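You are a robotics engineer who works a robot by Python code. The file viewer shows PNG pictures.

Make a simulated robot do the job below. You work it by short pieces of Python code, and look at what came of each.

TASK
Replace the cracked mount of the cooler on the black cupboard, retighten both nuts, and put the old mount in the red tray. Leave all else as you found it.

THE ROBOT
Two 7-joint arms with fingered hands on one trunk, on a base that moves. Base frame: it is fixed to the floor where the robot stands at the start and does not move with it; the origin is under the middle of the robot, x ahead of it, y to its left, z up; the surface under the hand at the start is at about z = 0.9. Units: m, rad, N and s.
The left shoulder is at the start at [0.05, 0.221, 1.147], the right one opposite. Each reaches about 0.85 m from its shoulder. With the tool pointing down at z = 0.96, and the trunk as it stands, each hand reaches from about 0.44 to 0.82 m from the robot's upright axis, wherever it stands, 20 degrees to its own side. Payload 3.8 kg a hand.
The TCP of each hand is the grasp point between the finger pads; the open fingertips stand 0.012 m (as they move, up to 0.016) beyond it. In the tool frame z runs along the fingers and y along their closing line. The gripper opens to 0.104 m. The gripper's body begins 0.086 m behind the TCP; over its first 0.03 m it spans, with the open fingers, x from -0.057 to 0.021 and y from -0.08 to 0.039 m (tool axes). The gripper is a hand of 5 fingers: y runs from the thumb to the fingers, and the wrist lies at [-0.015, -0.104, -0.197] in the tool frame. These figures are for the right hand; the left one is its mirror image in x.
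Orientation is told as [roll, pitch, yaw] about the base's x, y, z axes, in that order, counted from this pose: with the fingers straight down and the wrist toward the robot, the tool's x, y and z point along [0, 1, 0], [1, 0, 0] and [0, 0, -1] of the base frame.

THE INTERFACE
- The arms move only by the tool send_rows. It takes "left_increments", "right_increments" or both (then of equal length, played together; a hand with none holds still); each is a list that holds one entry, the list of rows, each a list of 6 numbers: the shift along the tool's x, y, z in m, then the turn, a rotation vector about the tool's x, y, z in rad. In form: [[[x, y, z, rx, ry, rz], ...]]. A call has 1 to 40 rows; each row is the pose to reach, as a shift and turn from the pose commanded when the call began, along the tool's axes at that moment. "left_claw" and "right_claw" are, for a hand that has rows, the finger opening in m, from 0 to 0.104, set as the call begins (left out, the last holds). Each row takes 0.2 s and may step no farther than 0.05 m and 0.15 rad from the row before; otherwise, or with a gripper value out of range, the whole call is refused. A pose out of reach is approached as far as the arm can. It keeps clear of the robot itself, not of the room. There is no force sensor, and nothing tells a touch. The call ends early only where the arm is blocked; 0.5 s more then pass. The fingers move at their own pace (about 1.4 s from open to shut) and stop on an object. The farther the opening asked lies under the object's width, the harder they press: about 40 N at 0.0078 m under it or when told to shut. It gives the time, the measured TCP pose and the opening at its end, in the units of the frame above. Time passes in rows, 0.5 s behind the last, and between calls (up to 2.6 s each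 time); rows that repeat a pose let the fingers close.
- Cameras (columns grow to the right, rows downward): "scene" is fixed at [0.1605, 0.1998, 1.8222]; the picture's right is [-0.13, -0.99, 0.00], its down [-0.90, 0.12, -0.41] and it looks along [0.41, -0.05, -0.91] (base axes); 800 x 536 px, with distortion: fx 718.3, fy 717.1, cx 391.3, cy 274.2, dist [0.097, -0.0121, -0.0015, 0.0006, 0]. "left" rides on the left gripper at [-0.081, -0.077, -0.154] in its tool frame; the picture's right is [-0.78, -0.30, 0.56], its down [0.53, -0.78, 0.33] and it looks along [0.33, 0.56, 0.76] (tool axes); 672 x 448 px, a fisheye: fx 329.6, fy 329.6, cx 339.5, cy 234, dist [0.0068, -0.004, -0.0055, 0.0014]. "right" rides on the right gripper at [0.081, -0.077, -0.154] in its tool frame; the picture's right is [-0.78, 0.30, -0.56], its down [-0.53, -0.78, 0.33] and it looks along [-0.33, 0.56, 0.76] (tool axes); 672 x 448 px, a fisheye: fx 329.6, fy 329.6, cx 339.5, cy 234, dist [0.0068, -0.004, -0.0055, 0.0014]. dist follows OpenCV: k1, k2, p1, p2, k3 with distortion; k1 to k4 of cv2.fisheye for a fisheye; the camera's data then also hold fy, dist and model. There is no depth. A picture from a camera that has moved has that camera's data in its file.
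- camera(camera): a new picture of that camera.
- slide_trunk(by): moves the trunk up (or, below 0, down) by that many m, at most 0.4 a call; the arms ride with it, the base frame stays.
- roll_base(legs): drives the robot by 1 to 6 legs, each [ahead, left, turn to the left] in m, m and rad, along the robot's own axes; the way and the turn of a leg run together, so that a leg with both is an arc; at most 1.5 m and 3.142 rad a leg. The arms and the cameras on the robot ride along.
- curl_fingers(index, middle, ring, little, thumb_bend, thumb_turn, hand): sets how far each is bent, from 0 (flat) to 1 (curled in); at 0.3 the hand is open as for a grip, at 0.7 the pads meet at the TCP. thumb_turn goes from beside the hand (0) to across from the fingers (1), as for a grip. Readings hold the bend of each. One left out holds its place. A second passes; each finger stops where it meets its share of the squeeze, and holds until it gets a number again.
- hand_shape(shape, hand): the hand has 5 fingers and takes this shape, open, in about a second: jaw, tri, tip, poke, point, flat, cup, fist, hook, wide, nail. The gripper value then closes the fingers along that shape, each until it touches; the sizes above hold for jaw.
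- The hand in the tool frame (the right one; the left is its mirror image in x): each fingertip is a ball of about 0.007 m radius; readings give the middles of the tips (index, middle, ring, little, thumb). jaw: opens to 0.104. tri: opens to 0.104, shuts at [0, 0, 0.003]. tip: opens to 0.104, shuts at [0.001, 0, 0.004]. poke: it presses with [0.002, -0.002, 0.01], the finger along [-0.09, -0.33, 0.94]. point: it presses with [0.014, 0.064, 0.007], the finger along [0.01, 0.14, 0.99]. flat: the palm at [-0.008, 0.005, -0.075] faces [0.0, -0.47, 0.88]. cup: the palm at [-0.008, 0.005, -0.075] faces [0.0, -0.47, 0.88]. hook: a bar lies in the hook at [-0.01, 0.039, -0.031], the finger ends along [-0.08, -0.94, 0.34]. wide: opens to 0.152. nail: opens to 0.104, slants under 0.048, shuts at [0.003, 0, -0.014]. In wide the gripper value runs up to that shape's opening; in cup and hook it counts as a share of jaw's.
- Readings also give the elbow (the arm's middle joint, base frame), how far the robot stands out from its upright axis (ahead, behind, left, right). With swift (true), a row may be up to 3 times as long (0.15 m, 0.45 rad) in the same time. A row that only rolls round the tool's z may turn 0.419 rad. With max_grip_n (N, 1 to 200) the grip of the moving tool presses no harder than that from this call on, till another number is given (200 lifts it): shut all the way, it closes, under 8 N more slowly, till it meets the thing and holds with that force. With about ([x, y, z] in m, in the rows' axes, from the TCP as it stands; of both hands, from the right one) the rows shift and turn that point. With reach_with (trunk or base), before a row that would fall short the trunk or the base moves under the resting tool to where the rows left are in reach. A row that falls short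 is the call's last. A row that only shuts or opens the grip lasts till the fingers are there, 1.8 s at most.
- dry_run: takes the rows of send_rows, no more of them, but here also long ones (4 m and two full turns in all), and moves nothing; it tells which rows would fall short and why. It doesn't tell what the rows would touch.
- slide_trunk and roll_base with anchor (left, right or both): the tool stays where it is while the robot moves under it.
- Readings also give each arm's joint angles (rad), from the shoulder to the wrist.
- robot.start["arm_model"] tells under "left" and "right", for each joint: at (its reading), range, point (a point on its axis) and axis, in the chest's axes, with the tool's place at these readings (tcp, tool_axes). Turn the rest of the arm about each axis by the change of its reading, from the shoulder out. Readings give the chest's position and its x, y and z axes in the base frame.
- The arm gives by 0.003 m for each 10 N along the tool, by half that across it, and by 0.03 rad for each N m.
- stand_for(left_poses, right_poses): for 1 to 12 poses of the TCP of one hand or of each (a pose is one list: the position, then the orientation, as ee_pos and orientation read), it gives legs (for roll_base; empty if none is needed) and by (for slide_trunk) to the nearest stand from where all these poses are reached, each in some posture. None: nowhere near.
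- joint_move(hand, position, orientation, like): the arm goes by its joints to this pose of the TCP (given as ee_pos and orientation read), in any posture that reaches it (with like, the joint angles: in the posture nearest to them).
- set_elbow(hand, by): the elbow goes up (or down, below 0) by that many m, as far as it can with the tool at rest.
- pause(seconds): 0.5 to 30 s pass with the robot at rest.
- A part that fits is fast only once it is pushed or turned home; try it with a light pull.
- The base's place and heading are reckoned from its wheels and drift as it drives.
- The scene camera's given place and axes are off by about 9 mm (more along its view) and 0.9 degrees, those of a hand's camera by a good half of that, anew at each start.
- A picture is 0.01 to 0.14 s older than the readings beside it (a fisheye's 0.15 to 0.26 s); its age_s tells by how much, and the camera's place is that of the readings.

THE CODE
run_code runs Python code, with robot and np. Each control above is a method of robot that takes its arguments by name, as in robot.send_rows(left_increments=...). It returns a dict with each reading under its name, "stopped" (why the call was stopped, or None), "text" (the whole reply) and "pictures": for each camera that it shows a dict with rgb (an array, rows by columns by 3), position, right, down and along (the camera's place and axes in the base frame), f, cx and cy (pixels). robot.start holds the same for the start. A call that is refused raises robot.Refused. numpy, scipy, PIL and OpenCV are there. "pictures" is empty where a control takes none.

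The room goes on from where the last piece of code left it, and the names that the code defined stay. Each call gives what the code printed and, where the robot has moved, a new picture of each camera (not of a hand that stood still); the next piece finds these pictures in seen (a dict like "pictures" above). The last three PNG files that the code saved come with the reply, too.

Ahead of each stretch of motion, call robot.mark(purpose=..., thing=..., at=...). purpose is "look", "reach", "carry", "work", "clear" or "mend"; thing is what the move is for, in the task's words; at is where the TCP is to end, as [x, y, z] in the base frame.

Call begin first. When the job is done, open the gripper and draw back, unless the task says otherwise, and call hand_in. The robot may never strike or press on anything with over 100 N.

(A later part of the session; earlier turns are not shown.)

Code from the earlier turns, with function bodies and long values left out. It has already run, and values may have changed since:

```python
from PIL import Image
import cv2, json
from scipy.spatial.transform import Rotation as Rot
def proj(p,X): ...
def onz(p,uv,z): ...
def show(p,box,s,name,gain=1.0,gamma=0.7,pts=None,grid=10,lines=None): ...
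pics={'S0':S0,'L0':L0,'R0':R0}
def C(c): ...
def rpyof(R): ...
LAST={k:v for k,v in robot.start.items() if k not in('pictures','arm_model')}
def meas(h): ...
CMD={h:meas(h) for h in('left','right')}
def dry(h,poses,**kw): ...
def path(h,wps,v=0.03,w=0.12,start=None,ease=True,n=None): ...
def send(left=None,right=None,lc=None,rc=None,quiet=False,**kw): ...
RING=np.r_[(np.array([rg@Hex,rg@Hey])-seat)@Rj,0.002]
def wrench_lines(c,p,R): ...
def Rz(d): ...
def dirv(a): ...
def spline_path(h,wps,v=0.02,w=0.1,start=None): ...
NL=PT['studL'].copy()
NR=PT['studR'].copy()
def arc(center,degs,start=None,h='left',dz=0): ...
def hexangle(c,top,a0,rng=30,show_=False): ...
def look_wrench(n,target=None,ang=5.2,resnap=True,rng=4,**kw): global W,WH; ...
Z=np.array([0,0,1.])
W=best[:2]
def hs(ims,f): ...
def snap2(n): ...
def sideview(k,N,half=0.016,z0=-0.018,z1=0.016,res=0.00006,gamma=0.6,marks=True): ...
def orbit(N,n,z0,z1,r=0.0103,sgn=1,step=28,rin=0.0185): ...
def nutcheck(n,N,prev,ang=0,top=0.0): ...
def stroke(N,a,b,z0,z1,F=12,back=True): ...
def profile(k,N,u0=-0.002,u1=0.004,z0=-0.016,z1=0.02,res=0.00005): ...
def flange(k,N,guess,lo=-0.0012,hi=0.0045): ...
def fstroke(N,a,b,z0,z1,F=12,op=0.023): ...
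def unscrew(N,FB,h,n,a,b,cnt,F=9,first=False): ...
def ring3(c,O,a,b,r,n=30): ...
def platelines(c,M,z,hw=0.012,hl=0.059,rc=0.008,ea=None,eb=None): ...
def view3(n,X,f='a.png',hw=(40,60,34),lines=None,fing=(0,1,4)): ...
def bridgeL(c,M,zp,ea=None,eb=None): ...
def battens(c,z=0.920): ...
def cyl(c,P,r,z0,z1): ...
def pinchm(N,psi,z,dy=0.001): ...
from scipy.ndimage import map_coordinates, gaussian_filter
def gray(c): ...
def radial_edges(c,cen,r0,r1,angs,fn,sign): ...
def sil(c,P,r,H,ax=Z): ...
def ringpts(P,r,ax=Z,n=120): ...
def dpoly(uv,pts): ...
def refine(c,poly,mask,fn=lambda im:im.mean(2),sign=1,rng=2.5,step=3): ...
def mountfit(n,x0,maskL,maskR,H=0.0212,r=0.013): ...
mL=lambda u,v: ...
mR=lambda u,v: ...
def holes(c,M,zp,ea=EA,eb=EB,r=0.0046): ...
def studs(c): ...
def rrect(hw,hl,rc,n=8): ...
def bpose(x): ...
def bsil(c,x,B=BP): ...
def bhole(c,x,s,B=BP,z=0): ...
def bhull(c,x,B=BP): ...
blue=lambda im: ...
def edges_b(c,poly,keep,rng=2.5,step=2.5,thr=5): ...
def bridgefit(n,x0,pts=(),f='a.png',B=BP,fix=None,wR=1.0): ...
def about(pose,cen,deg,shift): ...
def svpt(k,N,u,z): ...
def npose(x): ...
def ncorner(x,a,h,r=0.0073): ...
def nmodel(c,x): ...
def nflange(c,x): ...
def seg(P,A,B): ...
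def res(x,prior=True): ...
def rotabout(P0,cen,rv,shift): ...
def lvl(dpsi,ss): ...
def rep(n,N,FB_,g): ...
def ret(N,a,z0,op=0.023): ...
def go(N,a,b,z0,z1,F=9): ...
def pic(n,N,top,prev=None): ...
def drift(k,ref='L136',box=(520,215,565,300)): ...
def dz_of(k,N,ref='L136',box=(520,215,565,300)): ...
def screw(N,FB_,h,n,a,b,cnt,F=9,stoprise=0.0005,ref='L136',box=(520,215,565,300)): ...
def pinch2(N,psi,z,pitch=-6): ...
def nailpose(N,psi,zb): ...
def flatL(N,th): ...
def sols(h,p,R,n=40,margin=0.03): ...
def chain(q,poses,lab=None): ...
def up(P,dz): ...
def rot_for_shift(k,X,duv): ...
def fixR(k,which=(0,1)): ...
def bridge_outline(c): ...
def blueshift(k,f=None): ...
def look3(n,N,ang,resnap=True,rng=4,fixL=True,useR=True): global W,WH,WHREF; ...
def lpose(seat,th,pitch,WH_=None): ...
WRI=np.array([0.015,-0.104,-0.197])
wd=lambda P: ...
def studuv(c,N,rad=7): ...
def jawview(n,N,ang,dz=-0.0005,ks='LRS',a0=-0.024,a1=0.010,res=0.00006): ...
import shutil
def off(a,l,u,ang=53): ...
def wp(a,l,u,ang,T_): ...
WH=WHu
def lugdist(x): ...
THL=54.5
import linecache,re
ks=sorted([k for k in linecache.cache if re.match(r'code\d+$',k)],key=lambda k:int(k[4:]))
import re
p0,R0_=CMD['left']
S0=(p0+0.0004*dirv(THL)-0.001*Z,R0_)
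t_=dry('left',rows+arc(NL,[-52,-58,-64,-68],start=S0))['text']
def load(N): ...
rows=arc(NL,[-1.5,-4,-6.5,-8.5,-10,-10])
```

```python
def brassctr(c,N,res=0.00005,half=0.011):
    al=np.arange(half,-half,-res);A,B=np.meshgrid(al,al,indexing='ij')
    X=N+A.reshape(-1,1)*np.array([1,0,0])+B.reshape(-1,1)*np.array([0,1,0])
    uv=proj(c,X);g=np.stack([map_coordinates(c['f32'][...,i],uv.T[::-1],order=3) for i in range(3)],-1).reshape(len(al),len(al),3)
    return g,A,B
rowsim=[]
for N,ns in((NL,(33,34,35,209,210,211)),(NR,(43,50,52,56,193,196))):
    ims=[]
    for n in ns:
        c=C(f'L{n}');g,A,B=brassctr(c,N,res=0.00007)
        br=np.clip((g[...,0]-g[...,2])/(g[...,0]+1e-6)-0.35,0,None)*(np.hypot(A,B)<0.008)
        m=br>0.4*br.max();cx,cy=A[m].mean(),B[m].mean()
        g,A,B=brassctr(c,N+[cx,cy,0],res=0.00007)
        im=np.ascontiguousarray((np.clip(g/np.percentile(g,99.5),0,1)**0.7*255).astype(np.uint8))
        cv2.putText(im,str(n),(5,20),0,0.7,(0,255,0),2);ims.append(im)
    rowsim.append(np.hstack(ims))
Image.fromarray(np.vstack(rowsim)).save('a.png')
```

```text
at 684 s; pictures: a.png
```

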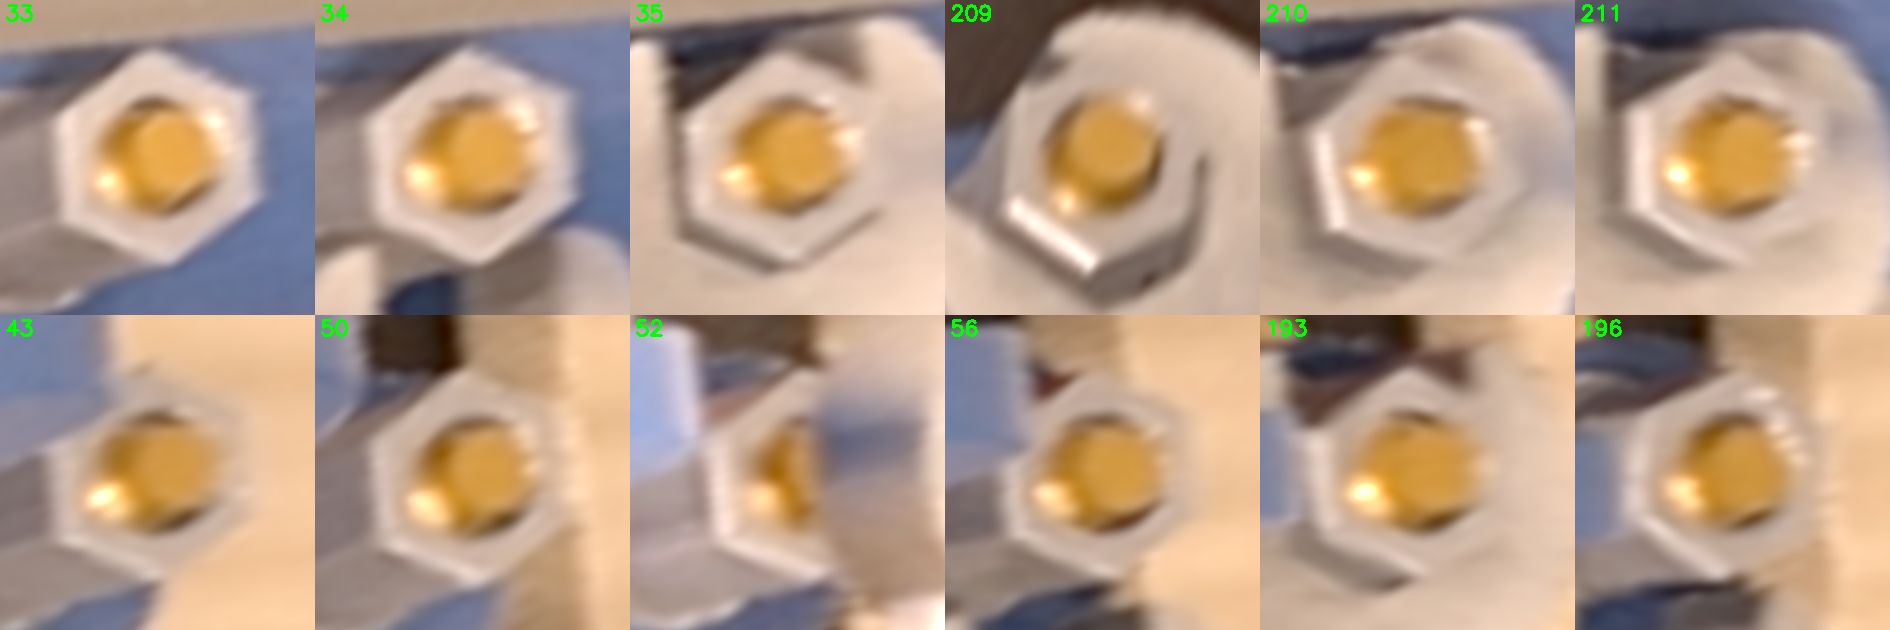

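```python
for k in ks[105:250]:
    src=''.join(linecache.cache[k][2])
    if re.search(r'def (spin|stroke|turn|twirl|run)',src):
        i=re.search(r'def (spin|stroke|turn|twirl|run)',src).start();print(k,src[i:i+900]);print('--')
```

```text
code128 def turn(N,a,b,z0,z1=None,step=13):
    z1=z0 if z1 is None else z1
    n=int(np.ceil(abs(b-a)/step))+1;t=np.linspace(0,1,n+1)[1:];e=1.0/n
    s=np.array([ (x*x/(2*e) if x<e else (1-e-(1-x)**2/(2*e) if x>1-e else x-e/2))/(1-e) for x in t]);s[-1]=1
    return [pinch(N,a+(b-a)*x,z0+(z1-z0)*x) for x in s]
robot.mark(purpose='work',thing='right nut: unscrew it with the fingers',at=[float(x) for x in pinch(NR,50,0.9995)[0]])
r=send(right=[pinch(NR,-58,0.9992)]*2,rc=0.0,max_grip_n=15);print(r['right_fingertips'],r['right_bend'],r['left_fingertips'])
r=send(right=turn(NR,-58,50,0.9992,0.9996));r=settle(0.5);print(r['right_fingertips'],r['right_bend'],r['right_grip_width'])
snap2(67);handview(67,NR,ang=18)
--
code141 def stroke(N,a,b,z0,z1,F=12,back=True):
    if back:
        p0=np.degrees(rpyof(CMD['right'][1]))[2];zc=(CMD['right'][0]+OFF+CMD['right'][1]@PC)[2]
        zm=zc+np.clip(z0-zc,-0.0005*abs(a-p0)/20,0.0005*abs(a-p0)/20)
        r=send(right=[pinch(N,p0,zc),pinch(N,p0+np.sign(a-p0)*3,zc+(z0-zm))]+turn(N,p0+np.sign(a-p0)*3,a,zc+(z0-zm),z0,step=20),rc=0.024,quiet=True)
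    r=send(right=hold('right',1),rc=0.0,max_grip_n=F,quiet=True)
    return send(right=turn(N,a,b,z0,z1,step=15))
r=stroke(NR,-58,50,0.9987,1.0012);r=settle(0.5);print(r['right_fingertips'],r['right_grip_width'])
snap2(76);nutcheck(76,NR,75,top=0.002,ang=17)
--
at 684 s; pictures: none, as the robot has not moved
```

```python
from scipy.optimize import minimize
def protr(k,N,ang):
    c=C(k);f=c['f32'];lum=gaussian_filter(np.log(f.mean(2)+1e-3*f.max()),0.5)
    sat=gaussian_filter((f[...,0]-f[...,2])/(f.sum(2)+1e-6),0.3)
    S=lambda im,X:map_coordinates(im,proj(c,X).T[::-1],order=3)
    g,A,B=brassctr(c,N,res=0.0002);br=np.clip((g[...,0]-g[...,2])/(g[...,0]+1e-6)-0.35,0,None)*(np.hypot(A,B)<0.008)
    m=br>0.4*br.max();O=N+[A[m].mean(),B[m].mean(),0]
    v=(O-c['position']);tan=np.linalg.norm(v[:2])/abs(v[2]);az=np.degrees(np.arctan2(v[1],v[0]))
    def hexsc(x):
        ctr=O+np.array([x[0],x[1],0])*1e-3;sc=0
        for j in range(6):
            n=dirv(x[2]+30+60*j);t=dirv(x[2]+120+60*j);X=ctr+0.0065*n+np.outer(np.linspace(-0.0028,0.0028,9),t)
            sc+=np.sqrt(abs(np.mean(S(lum,X-0.0004*n)-S(lum,X+0.0004*n)))+abs(np.mean(S(sat,X-0.0004*n)-S(sat,X+0.0004*n)))*3+0.01)
        return -sc
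    best=min((minimize(hexsc,[a,b,ang],method='Nelder-Mead',options=dict(initial_simplex=np.array([[a,b,ang],[a+.3,b,ang],[a,b+.3,ang],[a,b,ang+3]]),xatol=0.01,fatol=1e-4)) for a,b in((0,0),(.3,0),(-.3,0),(0,.3),(0,-.3))),key=lambda s:s.fun)
    ctr=O+np.array([best.x[0],best.x[1],0])*1e-3
    out=[]
    for da in(0,180):
        rs=[]
        for a in np.linspace(-20,20,9):
            rr=np.arange(0.002,0.006,0.00002);p=S(sat,ctr+np.outer(rr,dirv(az+da+a)))
            hi=p[:30].mean();lo=p[-40:].mean();rs.append(rr[np.argmax(p<(hi+lo)/2)])
        out.append(np.median(rs)*1e3)
    cen=(O-ctr)@dirv(az)*1e3
    print(k,'hex %.1f'%best.x[2],'tan %.2f'%tan,'far %.2f near %.2f'%tuple(out),'brass centre %.2f'%cen,'-> %.2f'%(cen/tan))
print('left, start');[protr(f'L{n}',NL,5) for n in(33,34,35,36)]
print('left, loosened 25');[protr(f'L{n}',NL,30) for n in(40,41,43,50,56)]
print('left, finger-tight');[protr(f'L{n}',NL,54) for n in(187,193,195,196,197,200,202,207)]
print('left now');protr('L210',NL,12);protr('L211',NL,1)
print('right, start');[protr(f'L{n}',NR,5) for n in(43,44,50,51,56,57,59)]
print('right, finger-tight');[protr(f'L{n}',NR,53) for n in(187,188,189)]
print('right now');[protr(f'L{n}',NR,-5) for n in(195,196,197,198,202,207)];
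```

```text
left, start
L33 hex 5.7 tan 1.40 far 3.96 near 3.26 brass centre 0.17 -> 0.12
L34 hex 5.1 tan 1.45 far 4.00 near 3.38 brass centre 0.22 -> 0.15
L35 hex 5.1 tan 1.42 far 4.08 near 3.32 brass centre 0.45 -> 0.32
L36 hex 4.2 tan 1.41 far 3.98 near 3.44 brass centre 0.31 -> 0.22
left, loosened 25
L40 hex 32.4 tan 1.45 far 3.32 near 4.04 brass centre -0.13 -> -0.09
L41 hex 32.3 tan 1.45 far 3.32 near 4.08 brass centre -0.26 -> -0.18
L43 hex 30.3 tan 0.72 far 3.66 near 4.54 brass centre -0.50 -> -0.69
L50 hex 23.1 tan 0.68 far 3.70 near 2.50 brass centre 0.15 -> 0.22
L56 hex 35.4 tan 0.62 far 3.96 near 4.16 brass centre -0.15 -> -0.24
left, finger-tight
L187 hex 54.0 tan nan far 2.00 near 2.00 brass centre nan -> nan
L193 hex 55.3 tan 0.54 far 3.98 near 4.34 brass centre -0.24 -> -0.45
L195 hex 54.3 tan 0.56 far 3.86 near 4.20 brass centre -0.22 -> -0.39
L196 hex 54.5 tan 0.56 far 3.90 near 4.22 brass centre -0.19 -> -0.33
L197 hex 58.1 tan 1.37 far 3.34 near 3.86 brass centre -0.69 -> -0.50
L200 hex 56.7 tan 1.50 far 3.52 near 3.92 brass centre -0.36 -> -0.24
L202 hex 56.3 tan 1.36 far 3.28 near 3.98 brass centre -0.63 -> -0.47
L207 hex 55.5 tan 1.28 far 3.22 near 4.12 brass centre -0.68 -> -0.53
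left now
L210 hex 11.4 tan 1.31 far 4.38 near 3.46 brass centre 0.59 -> 0.45
L211 hex -1.9 tan 1.28 far 4.40 near 3.40 brass centre 0.66 -> 0.52
right, start
L43 hex 18.0 tan 1.62 far 4.86 near 3.70 brass centre 2.09 -> 1.29
L44 hex 5.7 tan 1.62 far 4.04 near 3.50 brass centre 0.51 -> 0.32
L50 hex 6.5 tan 1.45 far 4.14 near 3.20 brass centre 0.52 -> 0.36
L51 hex 6.0 tan 1.49 far 4.28 near 3.24 brass centre 0.56 -> 0.38
L56 hex 6.5 tan 1.51 far 4.10 near 3.20 brass centre 0.34 -> 0.22
L57 hex 2.5 tan 1.45 far 4.22 near 3.26 brass centre 0.45 -> 0.31
L59 hex -5.5 tan 1.32 far 3.42 near 3.66 brass centre 0.52 -> 0.40
right, finger-tight
L187 hex 56.6 tan 1.34 far 2.96 near 4.42 brass centre -0.56 -> -0.41
L188 hex 53.9 tan 1.36 far 3.24 near 4.04 brass centre -0.64 -> -0.47
L189 hex 54.0 tan 1.38 far 3.06 near 4.24 brass centre -0.87 -> -0.63
right now
Traceback (most recent call last):
  File "code294", line 15, in protr
    best=min((minimize(hexsc,[a,b,ang],method='Nelder-Mead',options=dict(initial_simplex=np.array([[a,b,ang],[a+.3,b,ang],[a,b+.3,ang],[a,b,ang+3]]),xatol=0.01,fatol=1e-4)) for a,b in((0,0),(.3,0),(-.3,0),(0,.3),(0,-.3))),key=lambda s:s.fun)
  File "code294", line 15, in <genexpr>
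    best=min((minimize(hexsc,[a,b,ang],method='Nelder-Mead',options=dict(initial_simplex=np.array([[a,b,ang],[a+.3,b,ang],[a,b+.3,ang],[a,b,ang+3]]),xatol=0.01,fatol=1e-4)) for a,b in((0,0),(.3,0),(-.3,0),(0,.3),(0,-.3))),key=lambda s:s.fun)
              ~~~~~~~~^^^^^^^^^^^^^^^^^^^^^^^^^^^^^^^^^^^^^^^^^^^^^^^^^^^^^^^^^^^^^^^^^^^^^^^^^^^^^^^^^^^^^^^^^^^^^^^^^^^^^^^^^^^^^^^^^^^^^^^^^^^^^^^^^^^^^^^^^^^^^^^^^^^^^^
  File "code294", line 13, in hexsc
    sc+=np.sqrt(abs(np.mean(S(lum,X-0.0004*n)-S(lum,X+0.0004*n)))+abs(np.mean(S(sat,X-0.0004*n)-S(sat,X+0.0004*n)))*3+0.01)
                                                                              ~^^^^^^^^^^^^^^^^
  File "code294", line 5, in <lambda>
    S=lambda im,X:map_coordinates(im,proj(c,X).T[::-1],order=3)
                  ~~~~~~~~~~~~~~~^^^^^^^^^^^^^^^^^^^^^^^^^^^^^^
<run_path>.BrokenOff: this piece has run for an hour
at 684 s; pictures: none, as the robot has not moved
```

```python
WHREF=WH
rows=arc(NL,[-1.3,-2.7,-4,-4.5,-4.5])
r=send(left=rows);load(NL)
look3(212,NL,-5)
shutil.copy('a.png','b.png')
jawview(212,NL,-5,a0=-0.018,a1=0.016)
print([hexangle(C(k+'212'),NL-0.0003*Z,-2) for k in 'LRS'])
```

```text
t=684.7 left cmd [0.4167 0.124  0.9976] [-11.4  80.1  55.5] err mm [-1.4 -1.7  1. ] deg [-0.21  0.39  0.21] grip 0.0001
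hand held back by 2.1 mm
684.7 seat [0.5322 0.0773 0.9987] jaw dir -6.1 roll -0.9 pitch(down) 0.8 in tool [-0.1246  0.0035 -0.0022] score 2.11 cost 92.2 ring in tool [ 0.0262 -0.0068  0.0029] res [-0.1  0.3] fix [-2.3 -0.7] [[-1.   0.2]]
seat rel nut: along -0.7 lateral(left) -0.2 up -1.1 mm tips [[-7.5, 5.7, 5.5], [9.3, 6.3, 4.1], [0.4, -6.8, 3.4]]
L   [-2..2] L 6.32 R -4.84 mid 0.74  [-10..-8] L 7.16 R -5.80 mid 0.68  [-13..-10] L 5.06 R -5.92 mid -0.43  [-16..-13] L 5.72 R -7.72 mid -1.00
R   [-2..2] L 4.82 R -6.34 mid -0.76  [-10..-8] L 4.94 R -7.42 mid -1.24  [-13..-10] L 8.48 R -6.28 mid 1.10  [-16..-13] L 8.48 R -8.50 mid -0.01
S   [-2..2] L 4.82 R -7.24 mid -1.21  [-10..-8] L 4.82 R -6.34 mid -0.76  [-13..-10] L 6.62 R -6.70 mid -0.04  [-16..-13] L 4.82 R -8.50 mid -1.84
[np.float64(-1.0), np.float64(-3.0), np.float64(7.0)]
at 685 s; pictures: scene, left, b.png, a.png
```

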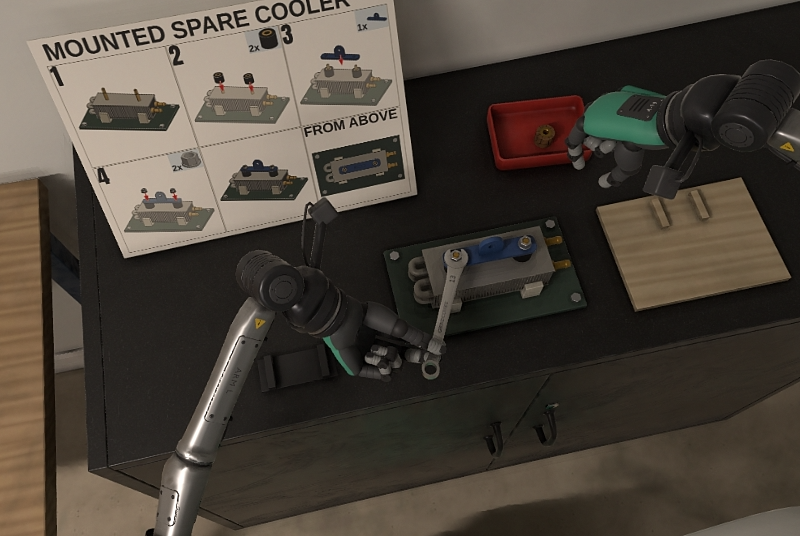

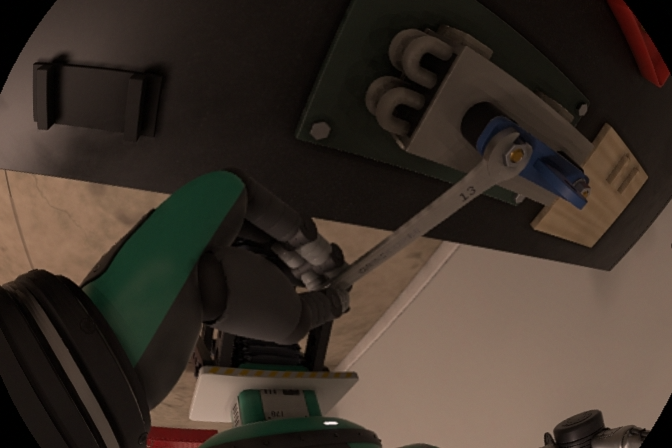

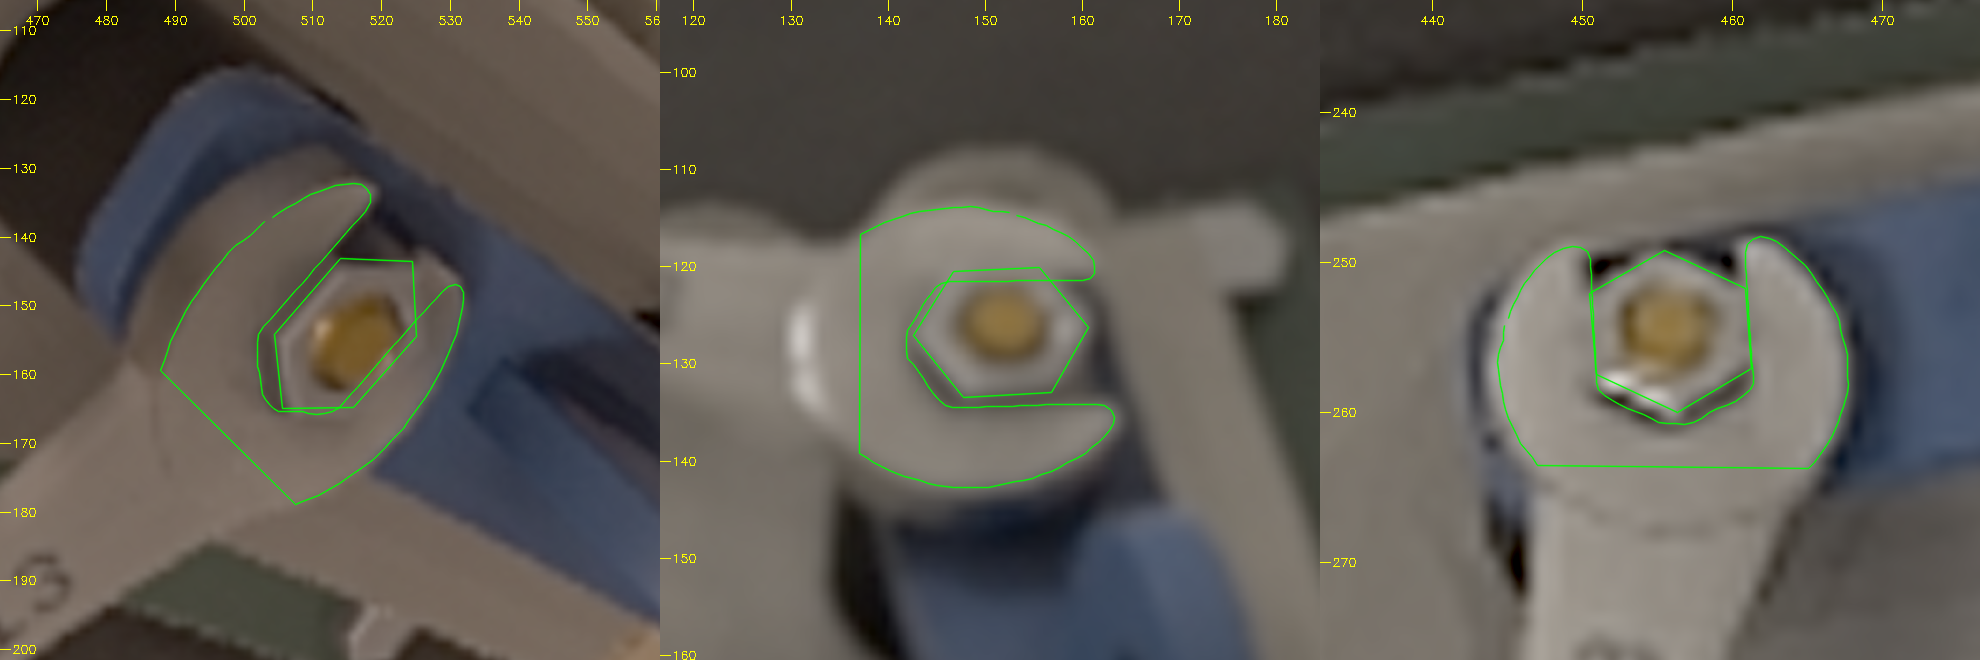

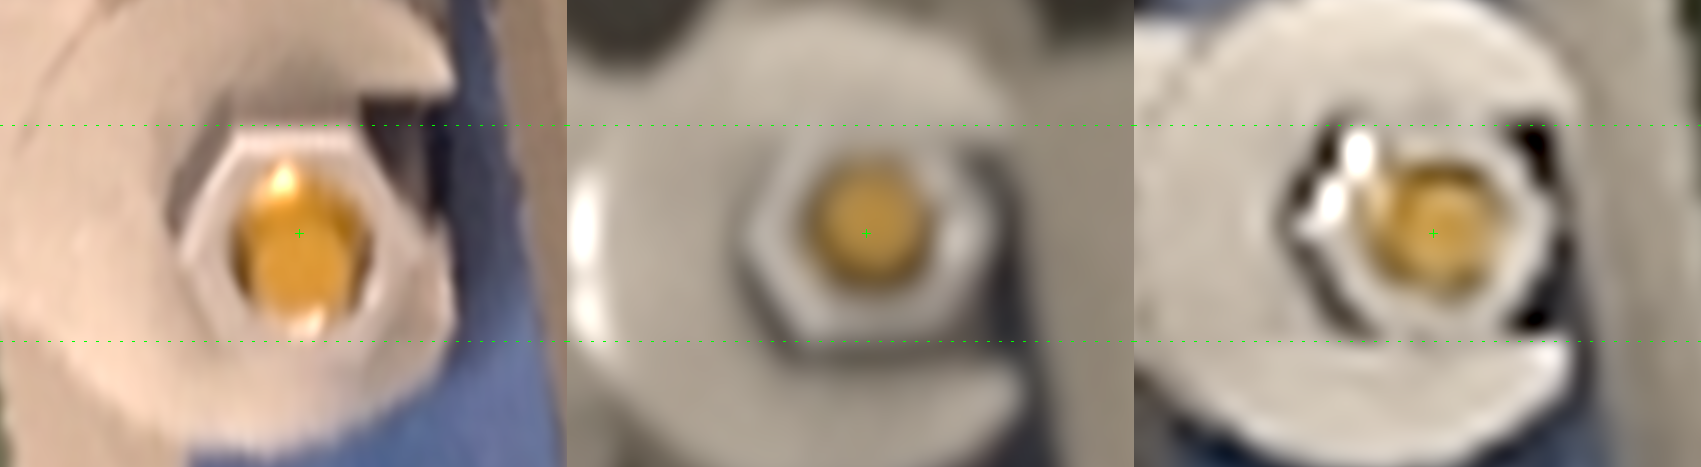

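```python
U=arc(NL,[3.8])[0]
Wun=(W[0],Rz(2.8)@W[1]); WHu=(U[1].T@(Wun[0]-U[0]),U[1].T@Wun[1])
print(np.round(WHu[0],4),np.round(WHu[0]+WHu[1]@RING,4),RING)
JOFF=np.degrees(np.arctan2(-RING[1],-RING[0]));print('shank rel jaw',JOFF)
def tpose(tcp,shank,tilt,pitch=0,WH_=None):
    WH_=WH_ or WH
    Rw=Rot.from_rotvec(dirv(shank)*np.radians(tilt)).as_matrix()@Rz(shank-JOFF)
    Rw=Rot.from_rotvec(dirv(shank+90)*np.radians(pitch)).as_matrix()@Rw
    return np.array(tcp,float),Rw@WH_[1].T
WH=WHu
A=(U[0]-0.020*dirv(-3.2),U[1])
wps=[tpose([0.400,0.142,1.012],-26,2),tpose([0.408,0.25,1.008],-55,19),tpose([0.431,0.352,0.975],-81,32),tpose([0.435,0.364,0.952],-84.5,34)]
rows1=[U]+path('left',[A],v=0.007,start=U)
rows2=spline_path('left',wps,v=0.028,w=0.10,start=A)
for P in rows2:
    s=P[0]+P[1]@WH[0];print(np.round(P[0],3),np.round(np.degrees(rpyof(P[1])),0),'seat',np.round(s,3),'wrist',np.round(P[0]+P[1]@WRI,3),'cam',np.round(P[0]+P[1]@[-0.081,-0.077,-0.154],3),'wd %.3f'%wd(P))
fin=tpose([0.435,0.364,0.919],-84.5,34)
print(len(rows1),len(rows2));print(dry('left',rows1+rows2+[fin,(fin[0]+[0.014,0,0.004],fin[1]),(fin[0]+[0.014,0,0.05],fin[1])])['text'])
c=C('S212');print('sheet corners',onz(c,np.array([[124,257],[416,195]]),0.9005))
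```

```text
[-0.1245  0.0035 -0.0023] [ 0.0263 -0.0064  0.0002] [-0.14627227  0.03812459  0.002     ]
shank rel jaw -14.608626321278368
[0.395 0.121 1.   ] [-12.  80.  58.] seat [0.512 0.08  1.002] wrist [0.439 0.292 1.137] cam [0.516 0.223 1.106] wd 0.394
[0.398 0.132 1.009] [-12.  78.  54.] seat [0.513 0.083 1.011] wrist [0.45  0.298 1.149] cam [0.524 0.224 1.118] wd 0.406
[0.401 0.148 1.012] [-12.  76.  49.] seat [0.511 0.09  1.015] wrist [0.463 0.304 1.159] cam [0.531 0.225 1.127] wd 0.421
[0.402 0.165 1.012] [-12.  73.  44.] seat [0.507 0.098 1.016] wrist [0.473 0.31  1.166] cam [0.535 0.227 1.134] wd 0.431
[0.403 0.183 1.011] [-11.  70.  41.] seat [0.502 0.106 1.016] wrist [0.48  0.316 1.174] cam [0.536 0.229 1.14 ] wd 0.440
[0.404 0.201 1.011] [-9. 68. 37.] seat [0.496 0.116 1.016] wrist [0.486 0.321 1.18 ] cam [0.536 0.231 1.145] wd 0.447
[0.405 0.219 1.01 ] [-7. 65. 34.] seat [0.489 0.127 1.014] wrist [0.491 0.325 1.186] cam [0.534 0.233 1.149] wd 0.454
[0.407 0.237 1.009] [-6. 62. 31.] seat [0.483 0.138 1.012] wrist [0.495 0.33  1.192] cam [0.532 0.236 1.152] wd 0.459
[0.409 0.256 1.008] [-4. 60. 27.] seat [0.476 0.151 1.01 ] wrist [0.498 0.335 1.196] cam [0.528 0.239 1.155] wd 0.463
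[0.412 0.276 1.005] [-5. 57. 22.] seat [0.47  0.166 1.009] wrist [0.5   0.345 1.198] cam [0.523 0.247 1.157] wd 0.468
[0.416 0.297 1.   ] [-4. 55. 17.] seat [0.465 0.182 1.004] wrist [0.502 0.355 1.198] cam [0.519 0.257 1.156] wd 0.472
[0.421 0.317 0.994] [-4. 52. 13.] seat [0.46  0.199 0.998] wrist [0.503 0.365 1.196] cam [0.513 0.266 1.152] wd 0.477
[0.426 0.336 0.985] [-3. 50.  9.] seat [0.454 0.215 0.988] wrist [0.504 0.374 1.191] cam [0.507 0.275 1.146] wd 0.479
[0.431 0.352 0.975] [-2. 47.  4.] seat [0.448 0.229 0.977] wrist [0.503 0.38  1.184] cam [0.5   0.282 1.138] wd 0.480
[0.434 0.361 0.959] [-2. 46.  2.] seat [0.446 0.237 0.961] wrist [0.501 0.386 1.17 ] cam [0.495 0.288 1.123] wd 0.480
[0.435 0.364 0.952] [-2. 45.  1.] seat [0.445 0.24  0.954] wrist [0.501 0.387 1.164] cam [0.494 0.29  1.117] wd 0.480
6 16
every row is in reach
left fingertips at the last pose, as now bent (base frame): [[0.45, 0.356, 0.962], [0.45, 0.373, 0.962], [0.492, 0.392, 1.018], [0.493, 0.403, 1.022], [0.442, 0.364, 0.972]]
Traceback (most recent call last):
  File "code297", line 19, in <module>
    c=C('S212');print('sheet corners',onz(c,np.array([[124,257],[416,195]]),0.9005))
                                      ~~~^^^^^^^^^^^^^^^^^^^^^^^^^^^^^^^^^^^^^^^^^^
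  File "code3", line 47, in onz
    v=ray(p,uv); return p['position']+v*(z-p['position'][2])/v[2]
  File "code3", line 45, in ray
    def ray(p,uv): return camR(p)@ray_cam(p,uv)
                                  ~~~~~~~^^^^^^
  File "code3", line 42, in ray_cam
    a=cv2.undistortPoints(np.array([[uv]],float),K,np.array(d))[0,0]
      ~~~~~~~~~~~~~~~~~~~^^^^^^^^^^^^^^^^^^^^^^^^^^^^^^^^^^^^^^
cv2.error: OpenCV(4.12.0) /io/opencv/modules/core/src/matrix_transform.cpp:181: error: (-215:Assertion failed) _src.dims() <= 2 && esz <= 32 in function 'transpose'
at 685 s; pictures: scene
```

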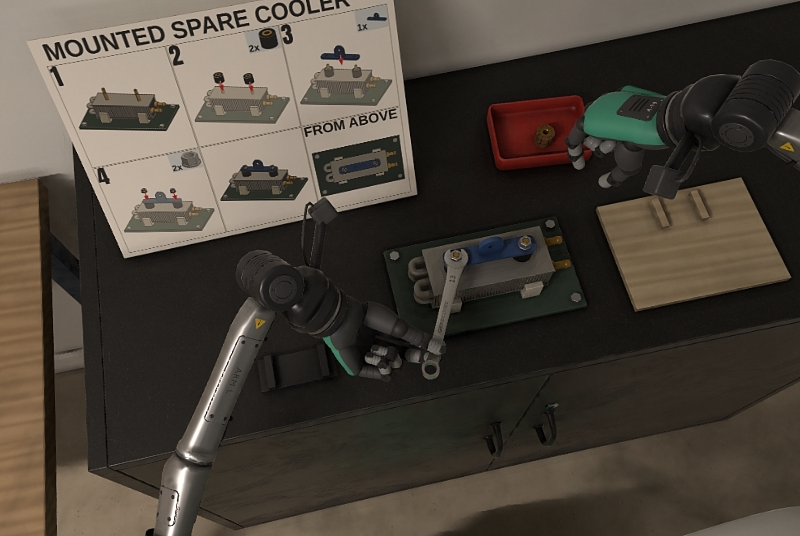

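```python
robot.mark(purpose="clear",thing="spanner off the left nut",at=[float(x) for x in A[0]])
WHREF=WHu
r=send(left=rows1)
look3(213,NL,-3)
print([hexangle(C(k+'213'),NL-0.0003*Z,-2) for k in 'LRS'])
```

```text
t=686.1 left cmd [0.3939 0.1173 0.9976] [-11.4  80.1  59.3] err mm [ 0.8 -0.4  0.5] deg [0.   0.21 0.08] grip 0.0001
686.1 seat [0.5144 0.0773 0.9982] jaw dir -4.3 roll -0.1 pitch(down) 0.4 in tool [-0.1269  0.0041 -0.0019] score 2.47 cost 89.0 ring in tool [ 0.024  -0.0041 -0.0016] res [-0.1  1.3] fix [-2.5  3.7] [[-1.2 -0.5]]
seat rel nut: along -18.5 lateral(left) -1.0 up -1.6 mm tips [[-7.5, 5.7, 5.5], [9.3, 5.6, 3.0], [0.4, -6.8, 3.4]]
[np.float64(1.0), np.float64(-2.0), np.float64(7.0)]
at 686 s; pictures: scene, left, a.png
```

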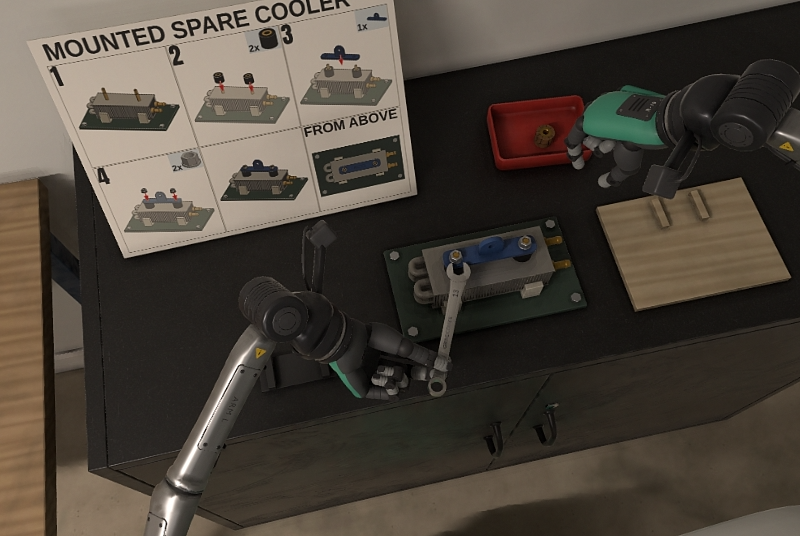

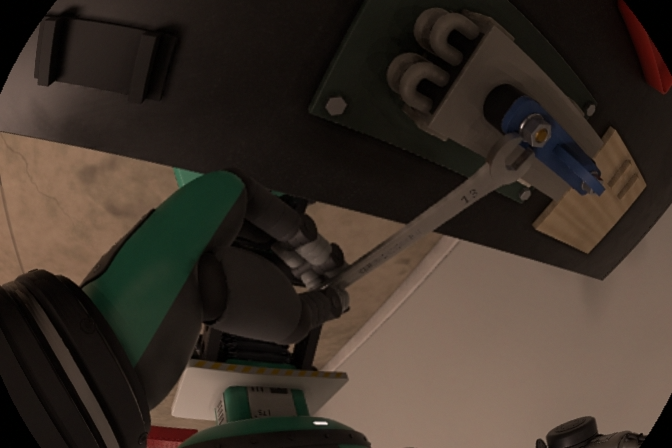

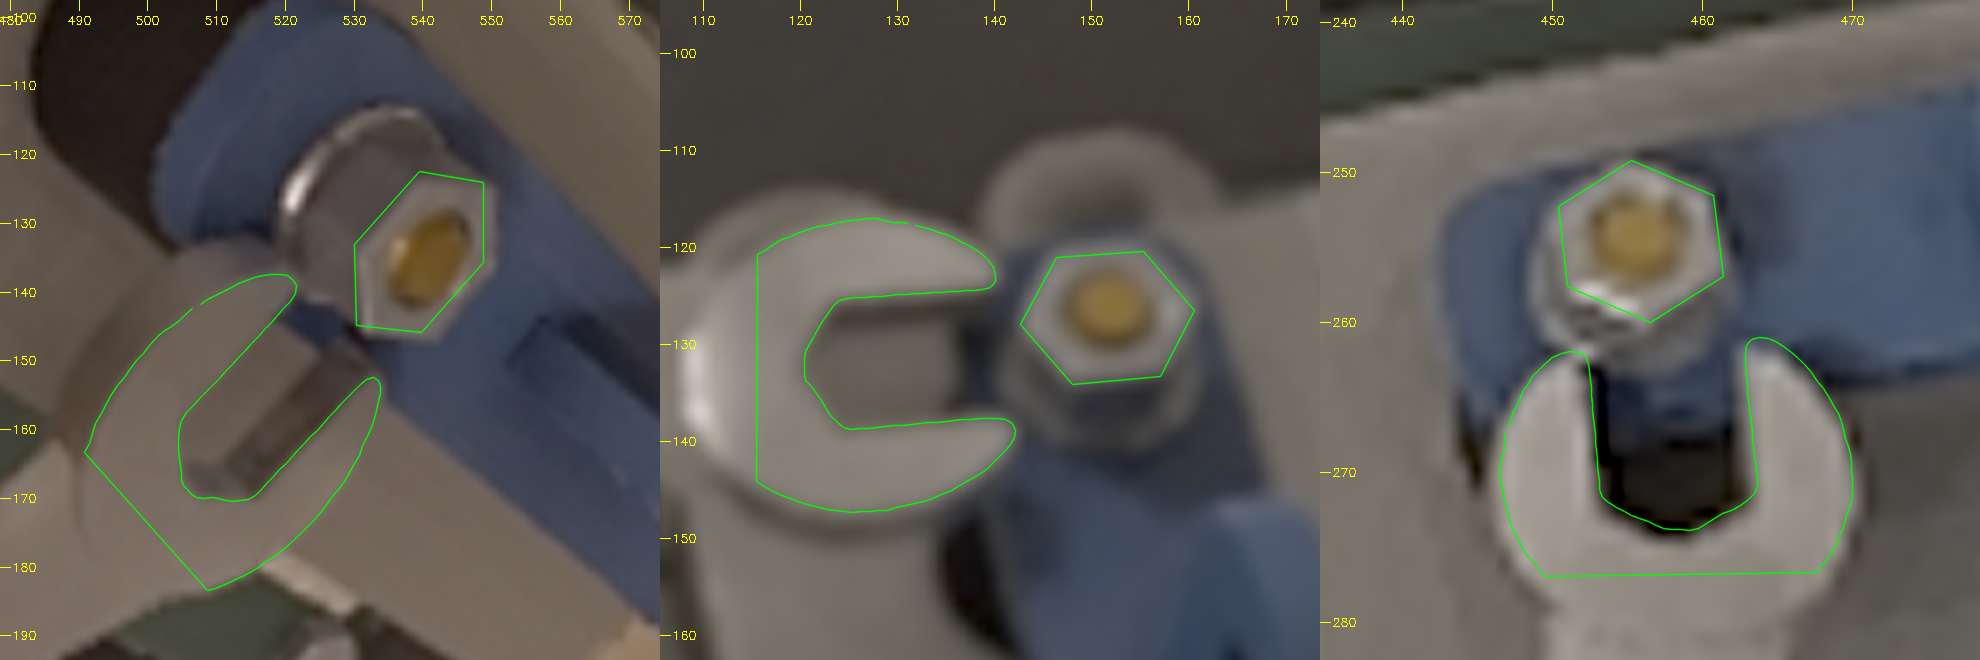

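```python
robot.mark(purpose="carry",thing="spanner back to its rest",at=[0.435,0.364,0.919])
WHREF=WHu
r=send(left=rows2+[rows2[-1]]);print(r['left_fingertips'],r['left_joint angles'])
look_wrench(214,rng=6)
```

```text
t=689.7 left cmd [0.435 0.364 0.952] [-2.  45.3  1.2] err mm [ 0.  -0.1 -0.8] deg [-0.11  0.08  0.04] grip 0.0001
[[-0.0088, 0.0038, 0.0039], [0.0091, 0.0079, 0.0028], [0.0259, -0.0039, -0.0658], [0.0361, -0.0056, -0.0709], [0.0011, -0.0072, 0.0023]] [1.459, 1.173, -1.201, 1.573, -1.581, 1.831, -2.707]
seat [0.4294 0.2406 0.9708] jaw dir -78.4 roll 27.1 pitch(down) -7.5 in tool [-0.1234 -0.0191 -0.0032] score 2.46 cost 67.8 ring in tool [ 0.0266 -0.0006  0.0003] res [-0. -0.]
at 690 s; pictures: scene, left
```

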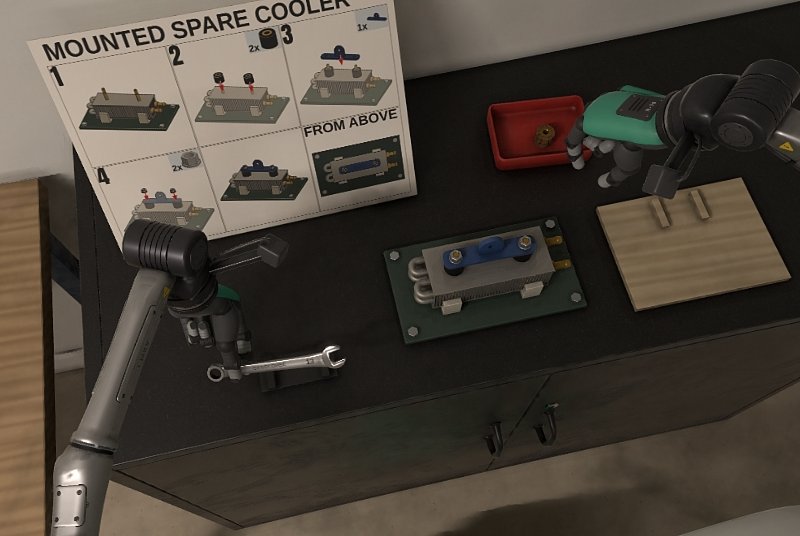

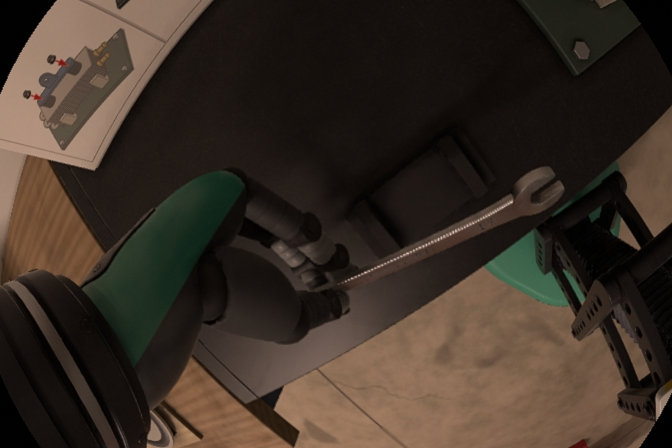

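```python
WHREF=WH
bar1=np.array([[0.4172,0.3232],[0.460,0.3274]]);bar2=np.array([[0.4238,0.2534],[0.4668,0.2576]]);bv=dirv(95.5)[:2]
def restlines(c):
    L=[]
    for b,sg in((bar1,1),(bar2,-1)):
        q=np.array([b[0],b[1],b[1]+sg*0.01*bv,b[0]+sg*0.01*bv,b[0]]);L.append(proj(c,np.c_[q,np.full(5,0.9138)]))
    return L
def report(P,WH_=None):
    WH_=WH_ or WH
    s=P[0]+P[1]@WH_[0];Rw=P[1]@WH_[1];u=-RING*[1,1,0];u=u/np.linalg.norm(u);w=np.array([-u[1],u[0],0])
    print('TCP',np.round(P[0],4),np.round(np.degrees(rpyof(P[1])),1),'seat',np.round(s,4),'ring',np.round(s+Rw@RING,4))
    for nm,yy in(('bar1',0.330),('bar2',0.2505)):
        d=np.linspace(0,0.15,151);X=s+(-np.outer(d,u)+[0,0,-0.0027])@Rw.T;i=np.argmin(abs(X[:,1]-yy));hw=0.0055 if d[i]>0.022 else 0.012
        low=min((X[i]+Rw@(sg*hw*w+[0,0,-0.002]))[2] for sg in(1,-1))
        print(' ',nm,'from seat %.0f mm'%(d[i]*1e3),'x %.4f'%X[i,0],'gap %.1f mm'%((low-0.9138)*1e3))
    tp=np.array(LAST['left_fingertips'])
    for nm,i in(('index',0),('middle',1),('thumb',4)):
        X=P[0]+P[1]@tp[i];D=P[0]+P[1]@(tp[i]+[0,0.014*np.sign(tp[i][1]),-0.019]);print(' ',nm,np.round(X,4),'over top %.1f'%((X[2]-0.007-0.9005)*1e3),'joint %.1f'%((D[2]-0.008-0.9005)*1e3))
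report(CMD['left'])
PF=tpose([0.4355,0.364,0.9195],-86.5,34,pitch=-0.5);report(PF)
c=C('L214');a=show(c,(290,110,600,340),3.2,None,lines=wrench_lines(c,*W)+restlines(c),gamma=0.45)
c=C('S214');b=show(c,(180,300,370,410),5,None,lines=wrench_lines(c,*W)+restlines(c),gamma=0.45)
hs([a,b],'a.png')
```

```text
TCP [0.435 0.364 0.952] [-2.  45.3  1.2] seat [0.4294 0.2406 0.9708] ring [0.4332 0.3905 0.9516]
  bar1 from seat 91 mm x 0.4334 gap 37.7 mm
  bar2 from seat 10 mm x 0.4310 gap 46.0 mm
  index [0.4353 0.3551 0.9468] over top 39.3 joint 41.7
  middle [0.4382 0.3731 0.9442] over top 36.7 joint 39.1
  thumb [0.4283 0.3649 0.9555] over top 48.0 joint 70.3
TCP [0.4355 0.364  0.9195] [ 6.9 37.6 12.9] seat [0.4412 0.2392 0.9219] ring [0.4309 0.39   0.9222]
  bar1 from seat 91 mm x 0.4372 gap 0.3 mm
  bar2 from seat 11 mm x 0.4421 gap -2.6 mm
  index [0.4373 0.3559 0.9133] over top 5.8 joint 11.2
  middle [0.4385 0.3743 0.9133] over top 5.8 joint 11.3
  thumb [0.4284 0.3638 0.9222] over top 14.7 joint 37.2
at 690 s; pictures: a.png
```

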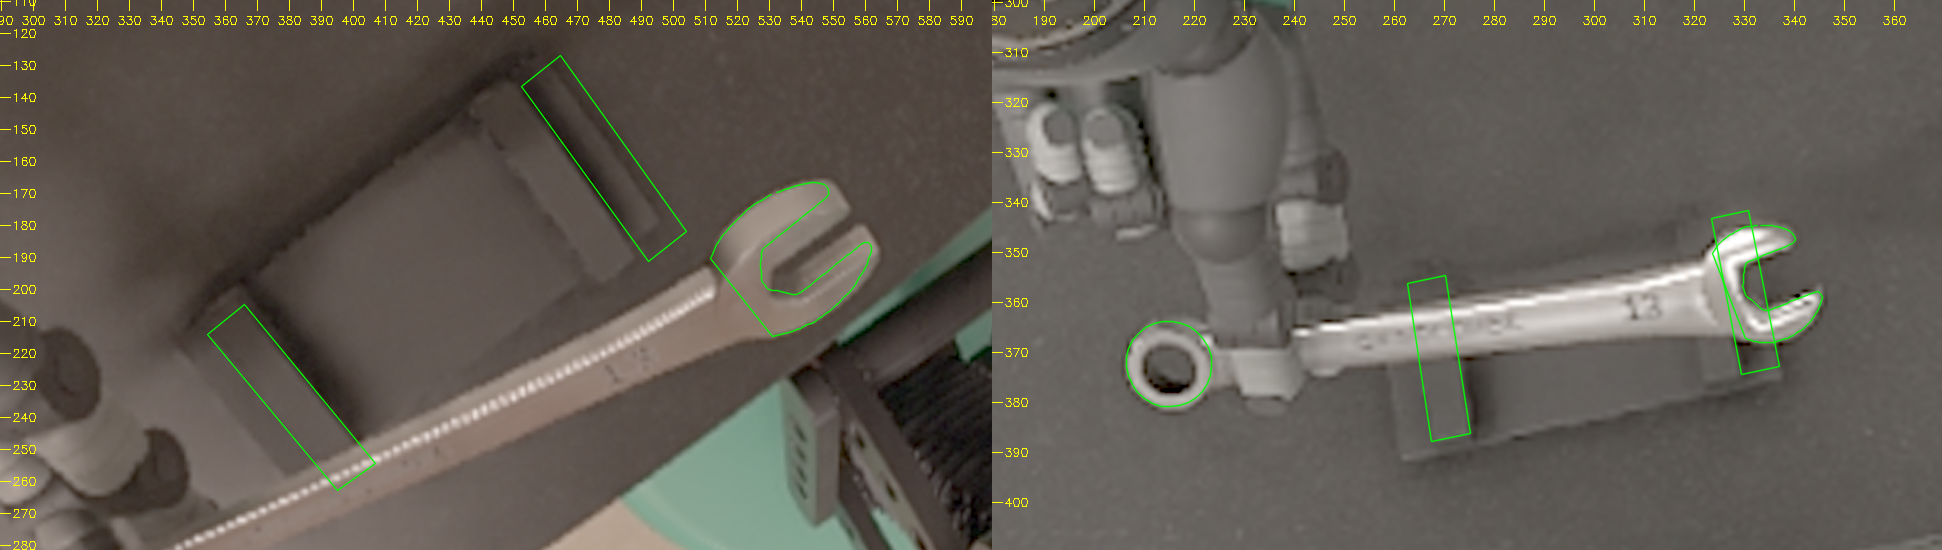

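```python
PF=tpose([0.436,0.364,0.9197],-86.5,27,pitch=0.3);report(PF)
rows=path('left',[(PF[0]+[0,0,0.012],PF[1])],v=0.008,w=0.05)[:-1]
rows=spline_path('left',[(PF[0]+[0,0,0.012],PF[1]),PF],v=0.006,w=0.045)
t_=dry('left',rows+[(PF[0]+[0.016,0,0.006],PF[1]),(PF[0]+[0.016,0,0.05],PF[1])])['text'];print(len(rows),t_[:200]);assert t_.startswith('every row')
r=send(left=rows+[rows[-1]]);print(r['left_fingertips'],r['left_joint angles'])
look_wrench(215,rng=6)
def restview(n,fit=True):
    c=C(f'L{n}');a=show(c,(250,110,600,360),2.9,None,lines=(wrench_lines(c,*W) if fit else []),gamma=0.45)
    c=C(f'S{n}');b=show(c,(180,300,370,420),5,None,lines=(wrench_lines(c,*W) if fit else []),gamma=0.45)
    hs([a,b],'a.png')
restview(215);report(CMD['left'])
```

```text
TCP [0.436  0.364  0.9197] [ 9.6 44.3 14.7] seat [0.4419 0.2392 0.9205] ring [0.4318 0.39   0.9231]
  bar1 from seat 91 mm x 0.4376 gap 0.5 mm
  bar2 from seat 11 mm x 0.4424 gap -2.8 mm
  index [0.4371 0.356  0.9132] over top 5.7 joint 8.4
  middle [0.4382 0.3743 0.9133] over top 5.8 joint 8.4
  thumb [0.4292 0.3637 0.9232] over top 15.7 joint 37.9
8 every row is in reach
left fingertips at the last pose, as now bent (base frame): [[0.453, 0.356, 0.963], [0.454, 0.374, 0.964], [0.493, 0.389, 1.022], [0.493, 0.399, 1.028], [0.445, 0.364, 0.973]]
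t=691.6 left cmd [0.436  0.364  0.9197] [ 9.6 44.3 14.7] err mm [0.4 0.2 1.4] deg [ 0.07  0.09 -0.08] grip 0.0001
[[-0.0111, 0.004, 0.0043], [0.007, 0.0082, 0.0039], [0.0259, -0.0039, -0.0658], [0.0361, -0.0056, -0.0709], [-0.0004, -0.0072, 0.0032]] [1.431, 1.145, -1.25, 1.611, -1.709, 1.819, -2.557]
seat [0.4427 0.2368 0.9197] jaw dir -74.0 roll 24.9 pitch(down) -1.4 in tool [-0.126  -0.0184 -0.0032] score 2.41 cost 53.6 ring in tool [0.0232 0.0054 0.0022] res [-0.7  0. ]
TCP [0.436  0.364  0.9197] [ 9.6 44.3 14.7] seat [0.4427 0.2368 0.9197] ring [0.435  0.3878 0.9172]
  bar1 from seat 93 mm x 0.4396 gap -3.3 mm
  bar2 from seat 14 mm x 0.4432 gap -3.8 mm
  index [0.4372 0.3538 0.9125] over top 5.0 joint 7.7
  middle [0.438  0.3723 0.9121] over top 4.6 joint 7.2
  thumb [0.4288 0.3623 0.9224] over top 14.9 joint 37.1
at 692 s; pictures: scene, left, a.png
```

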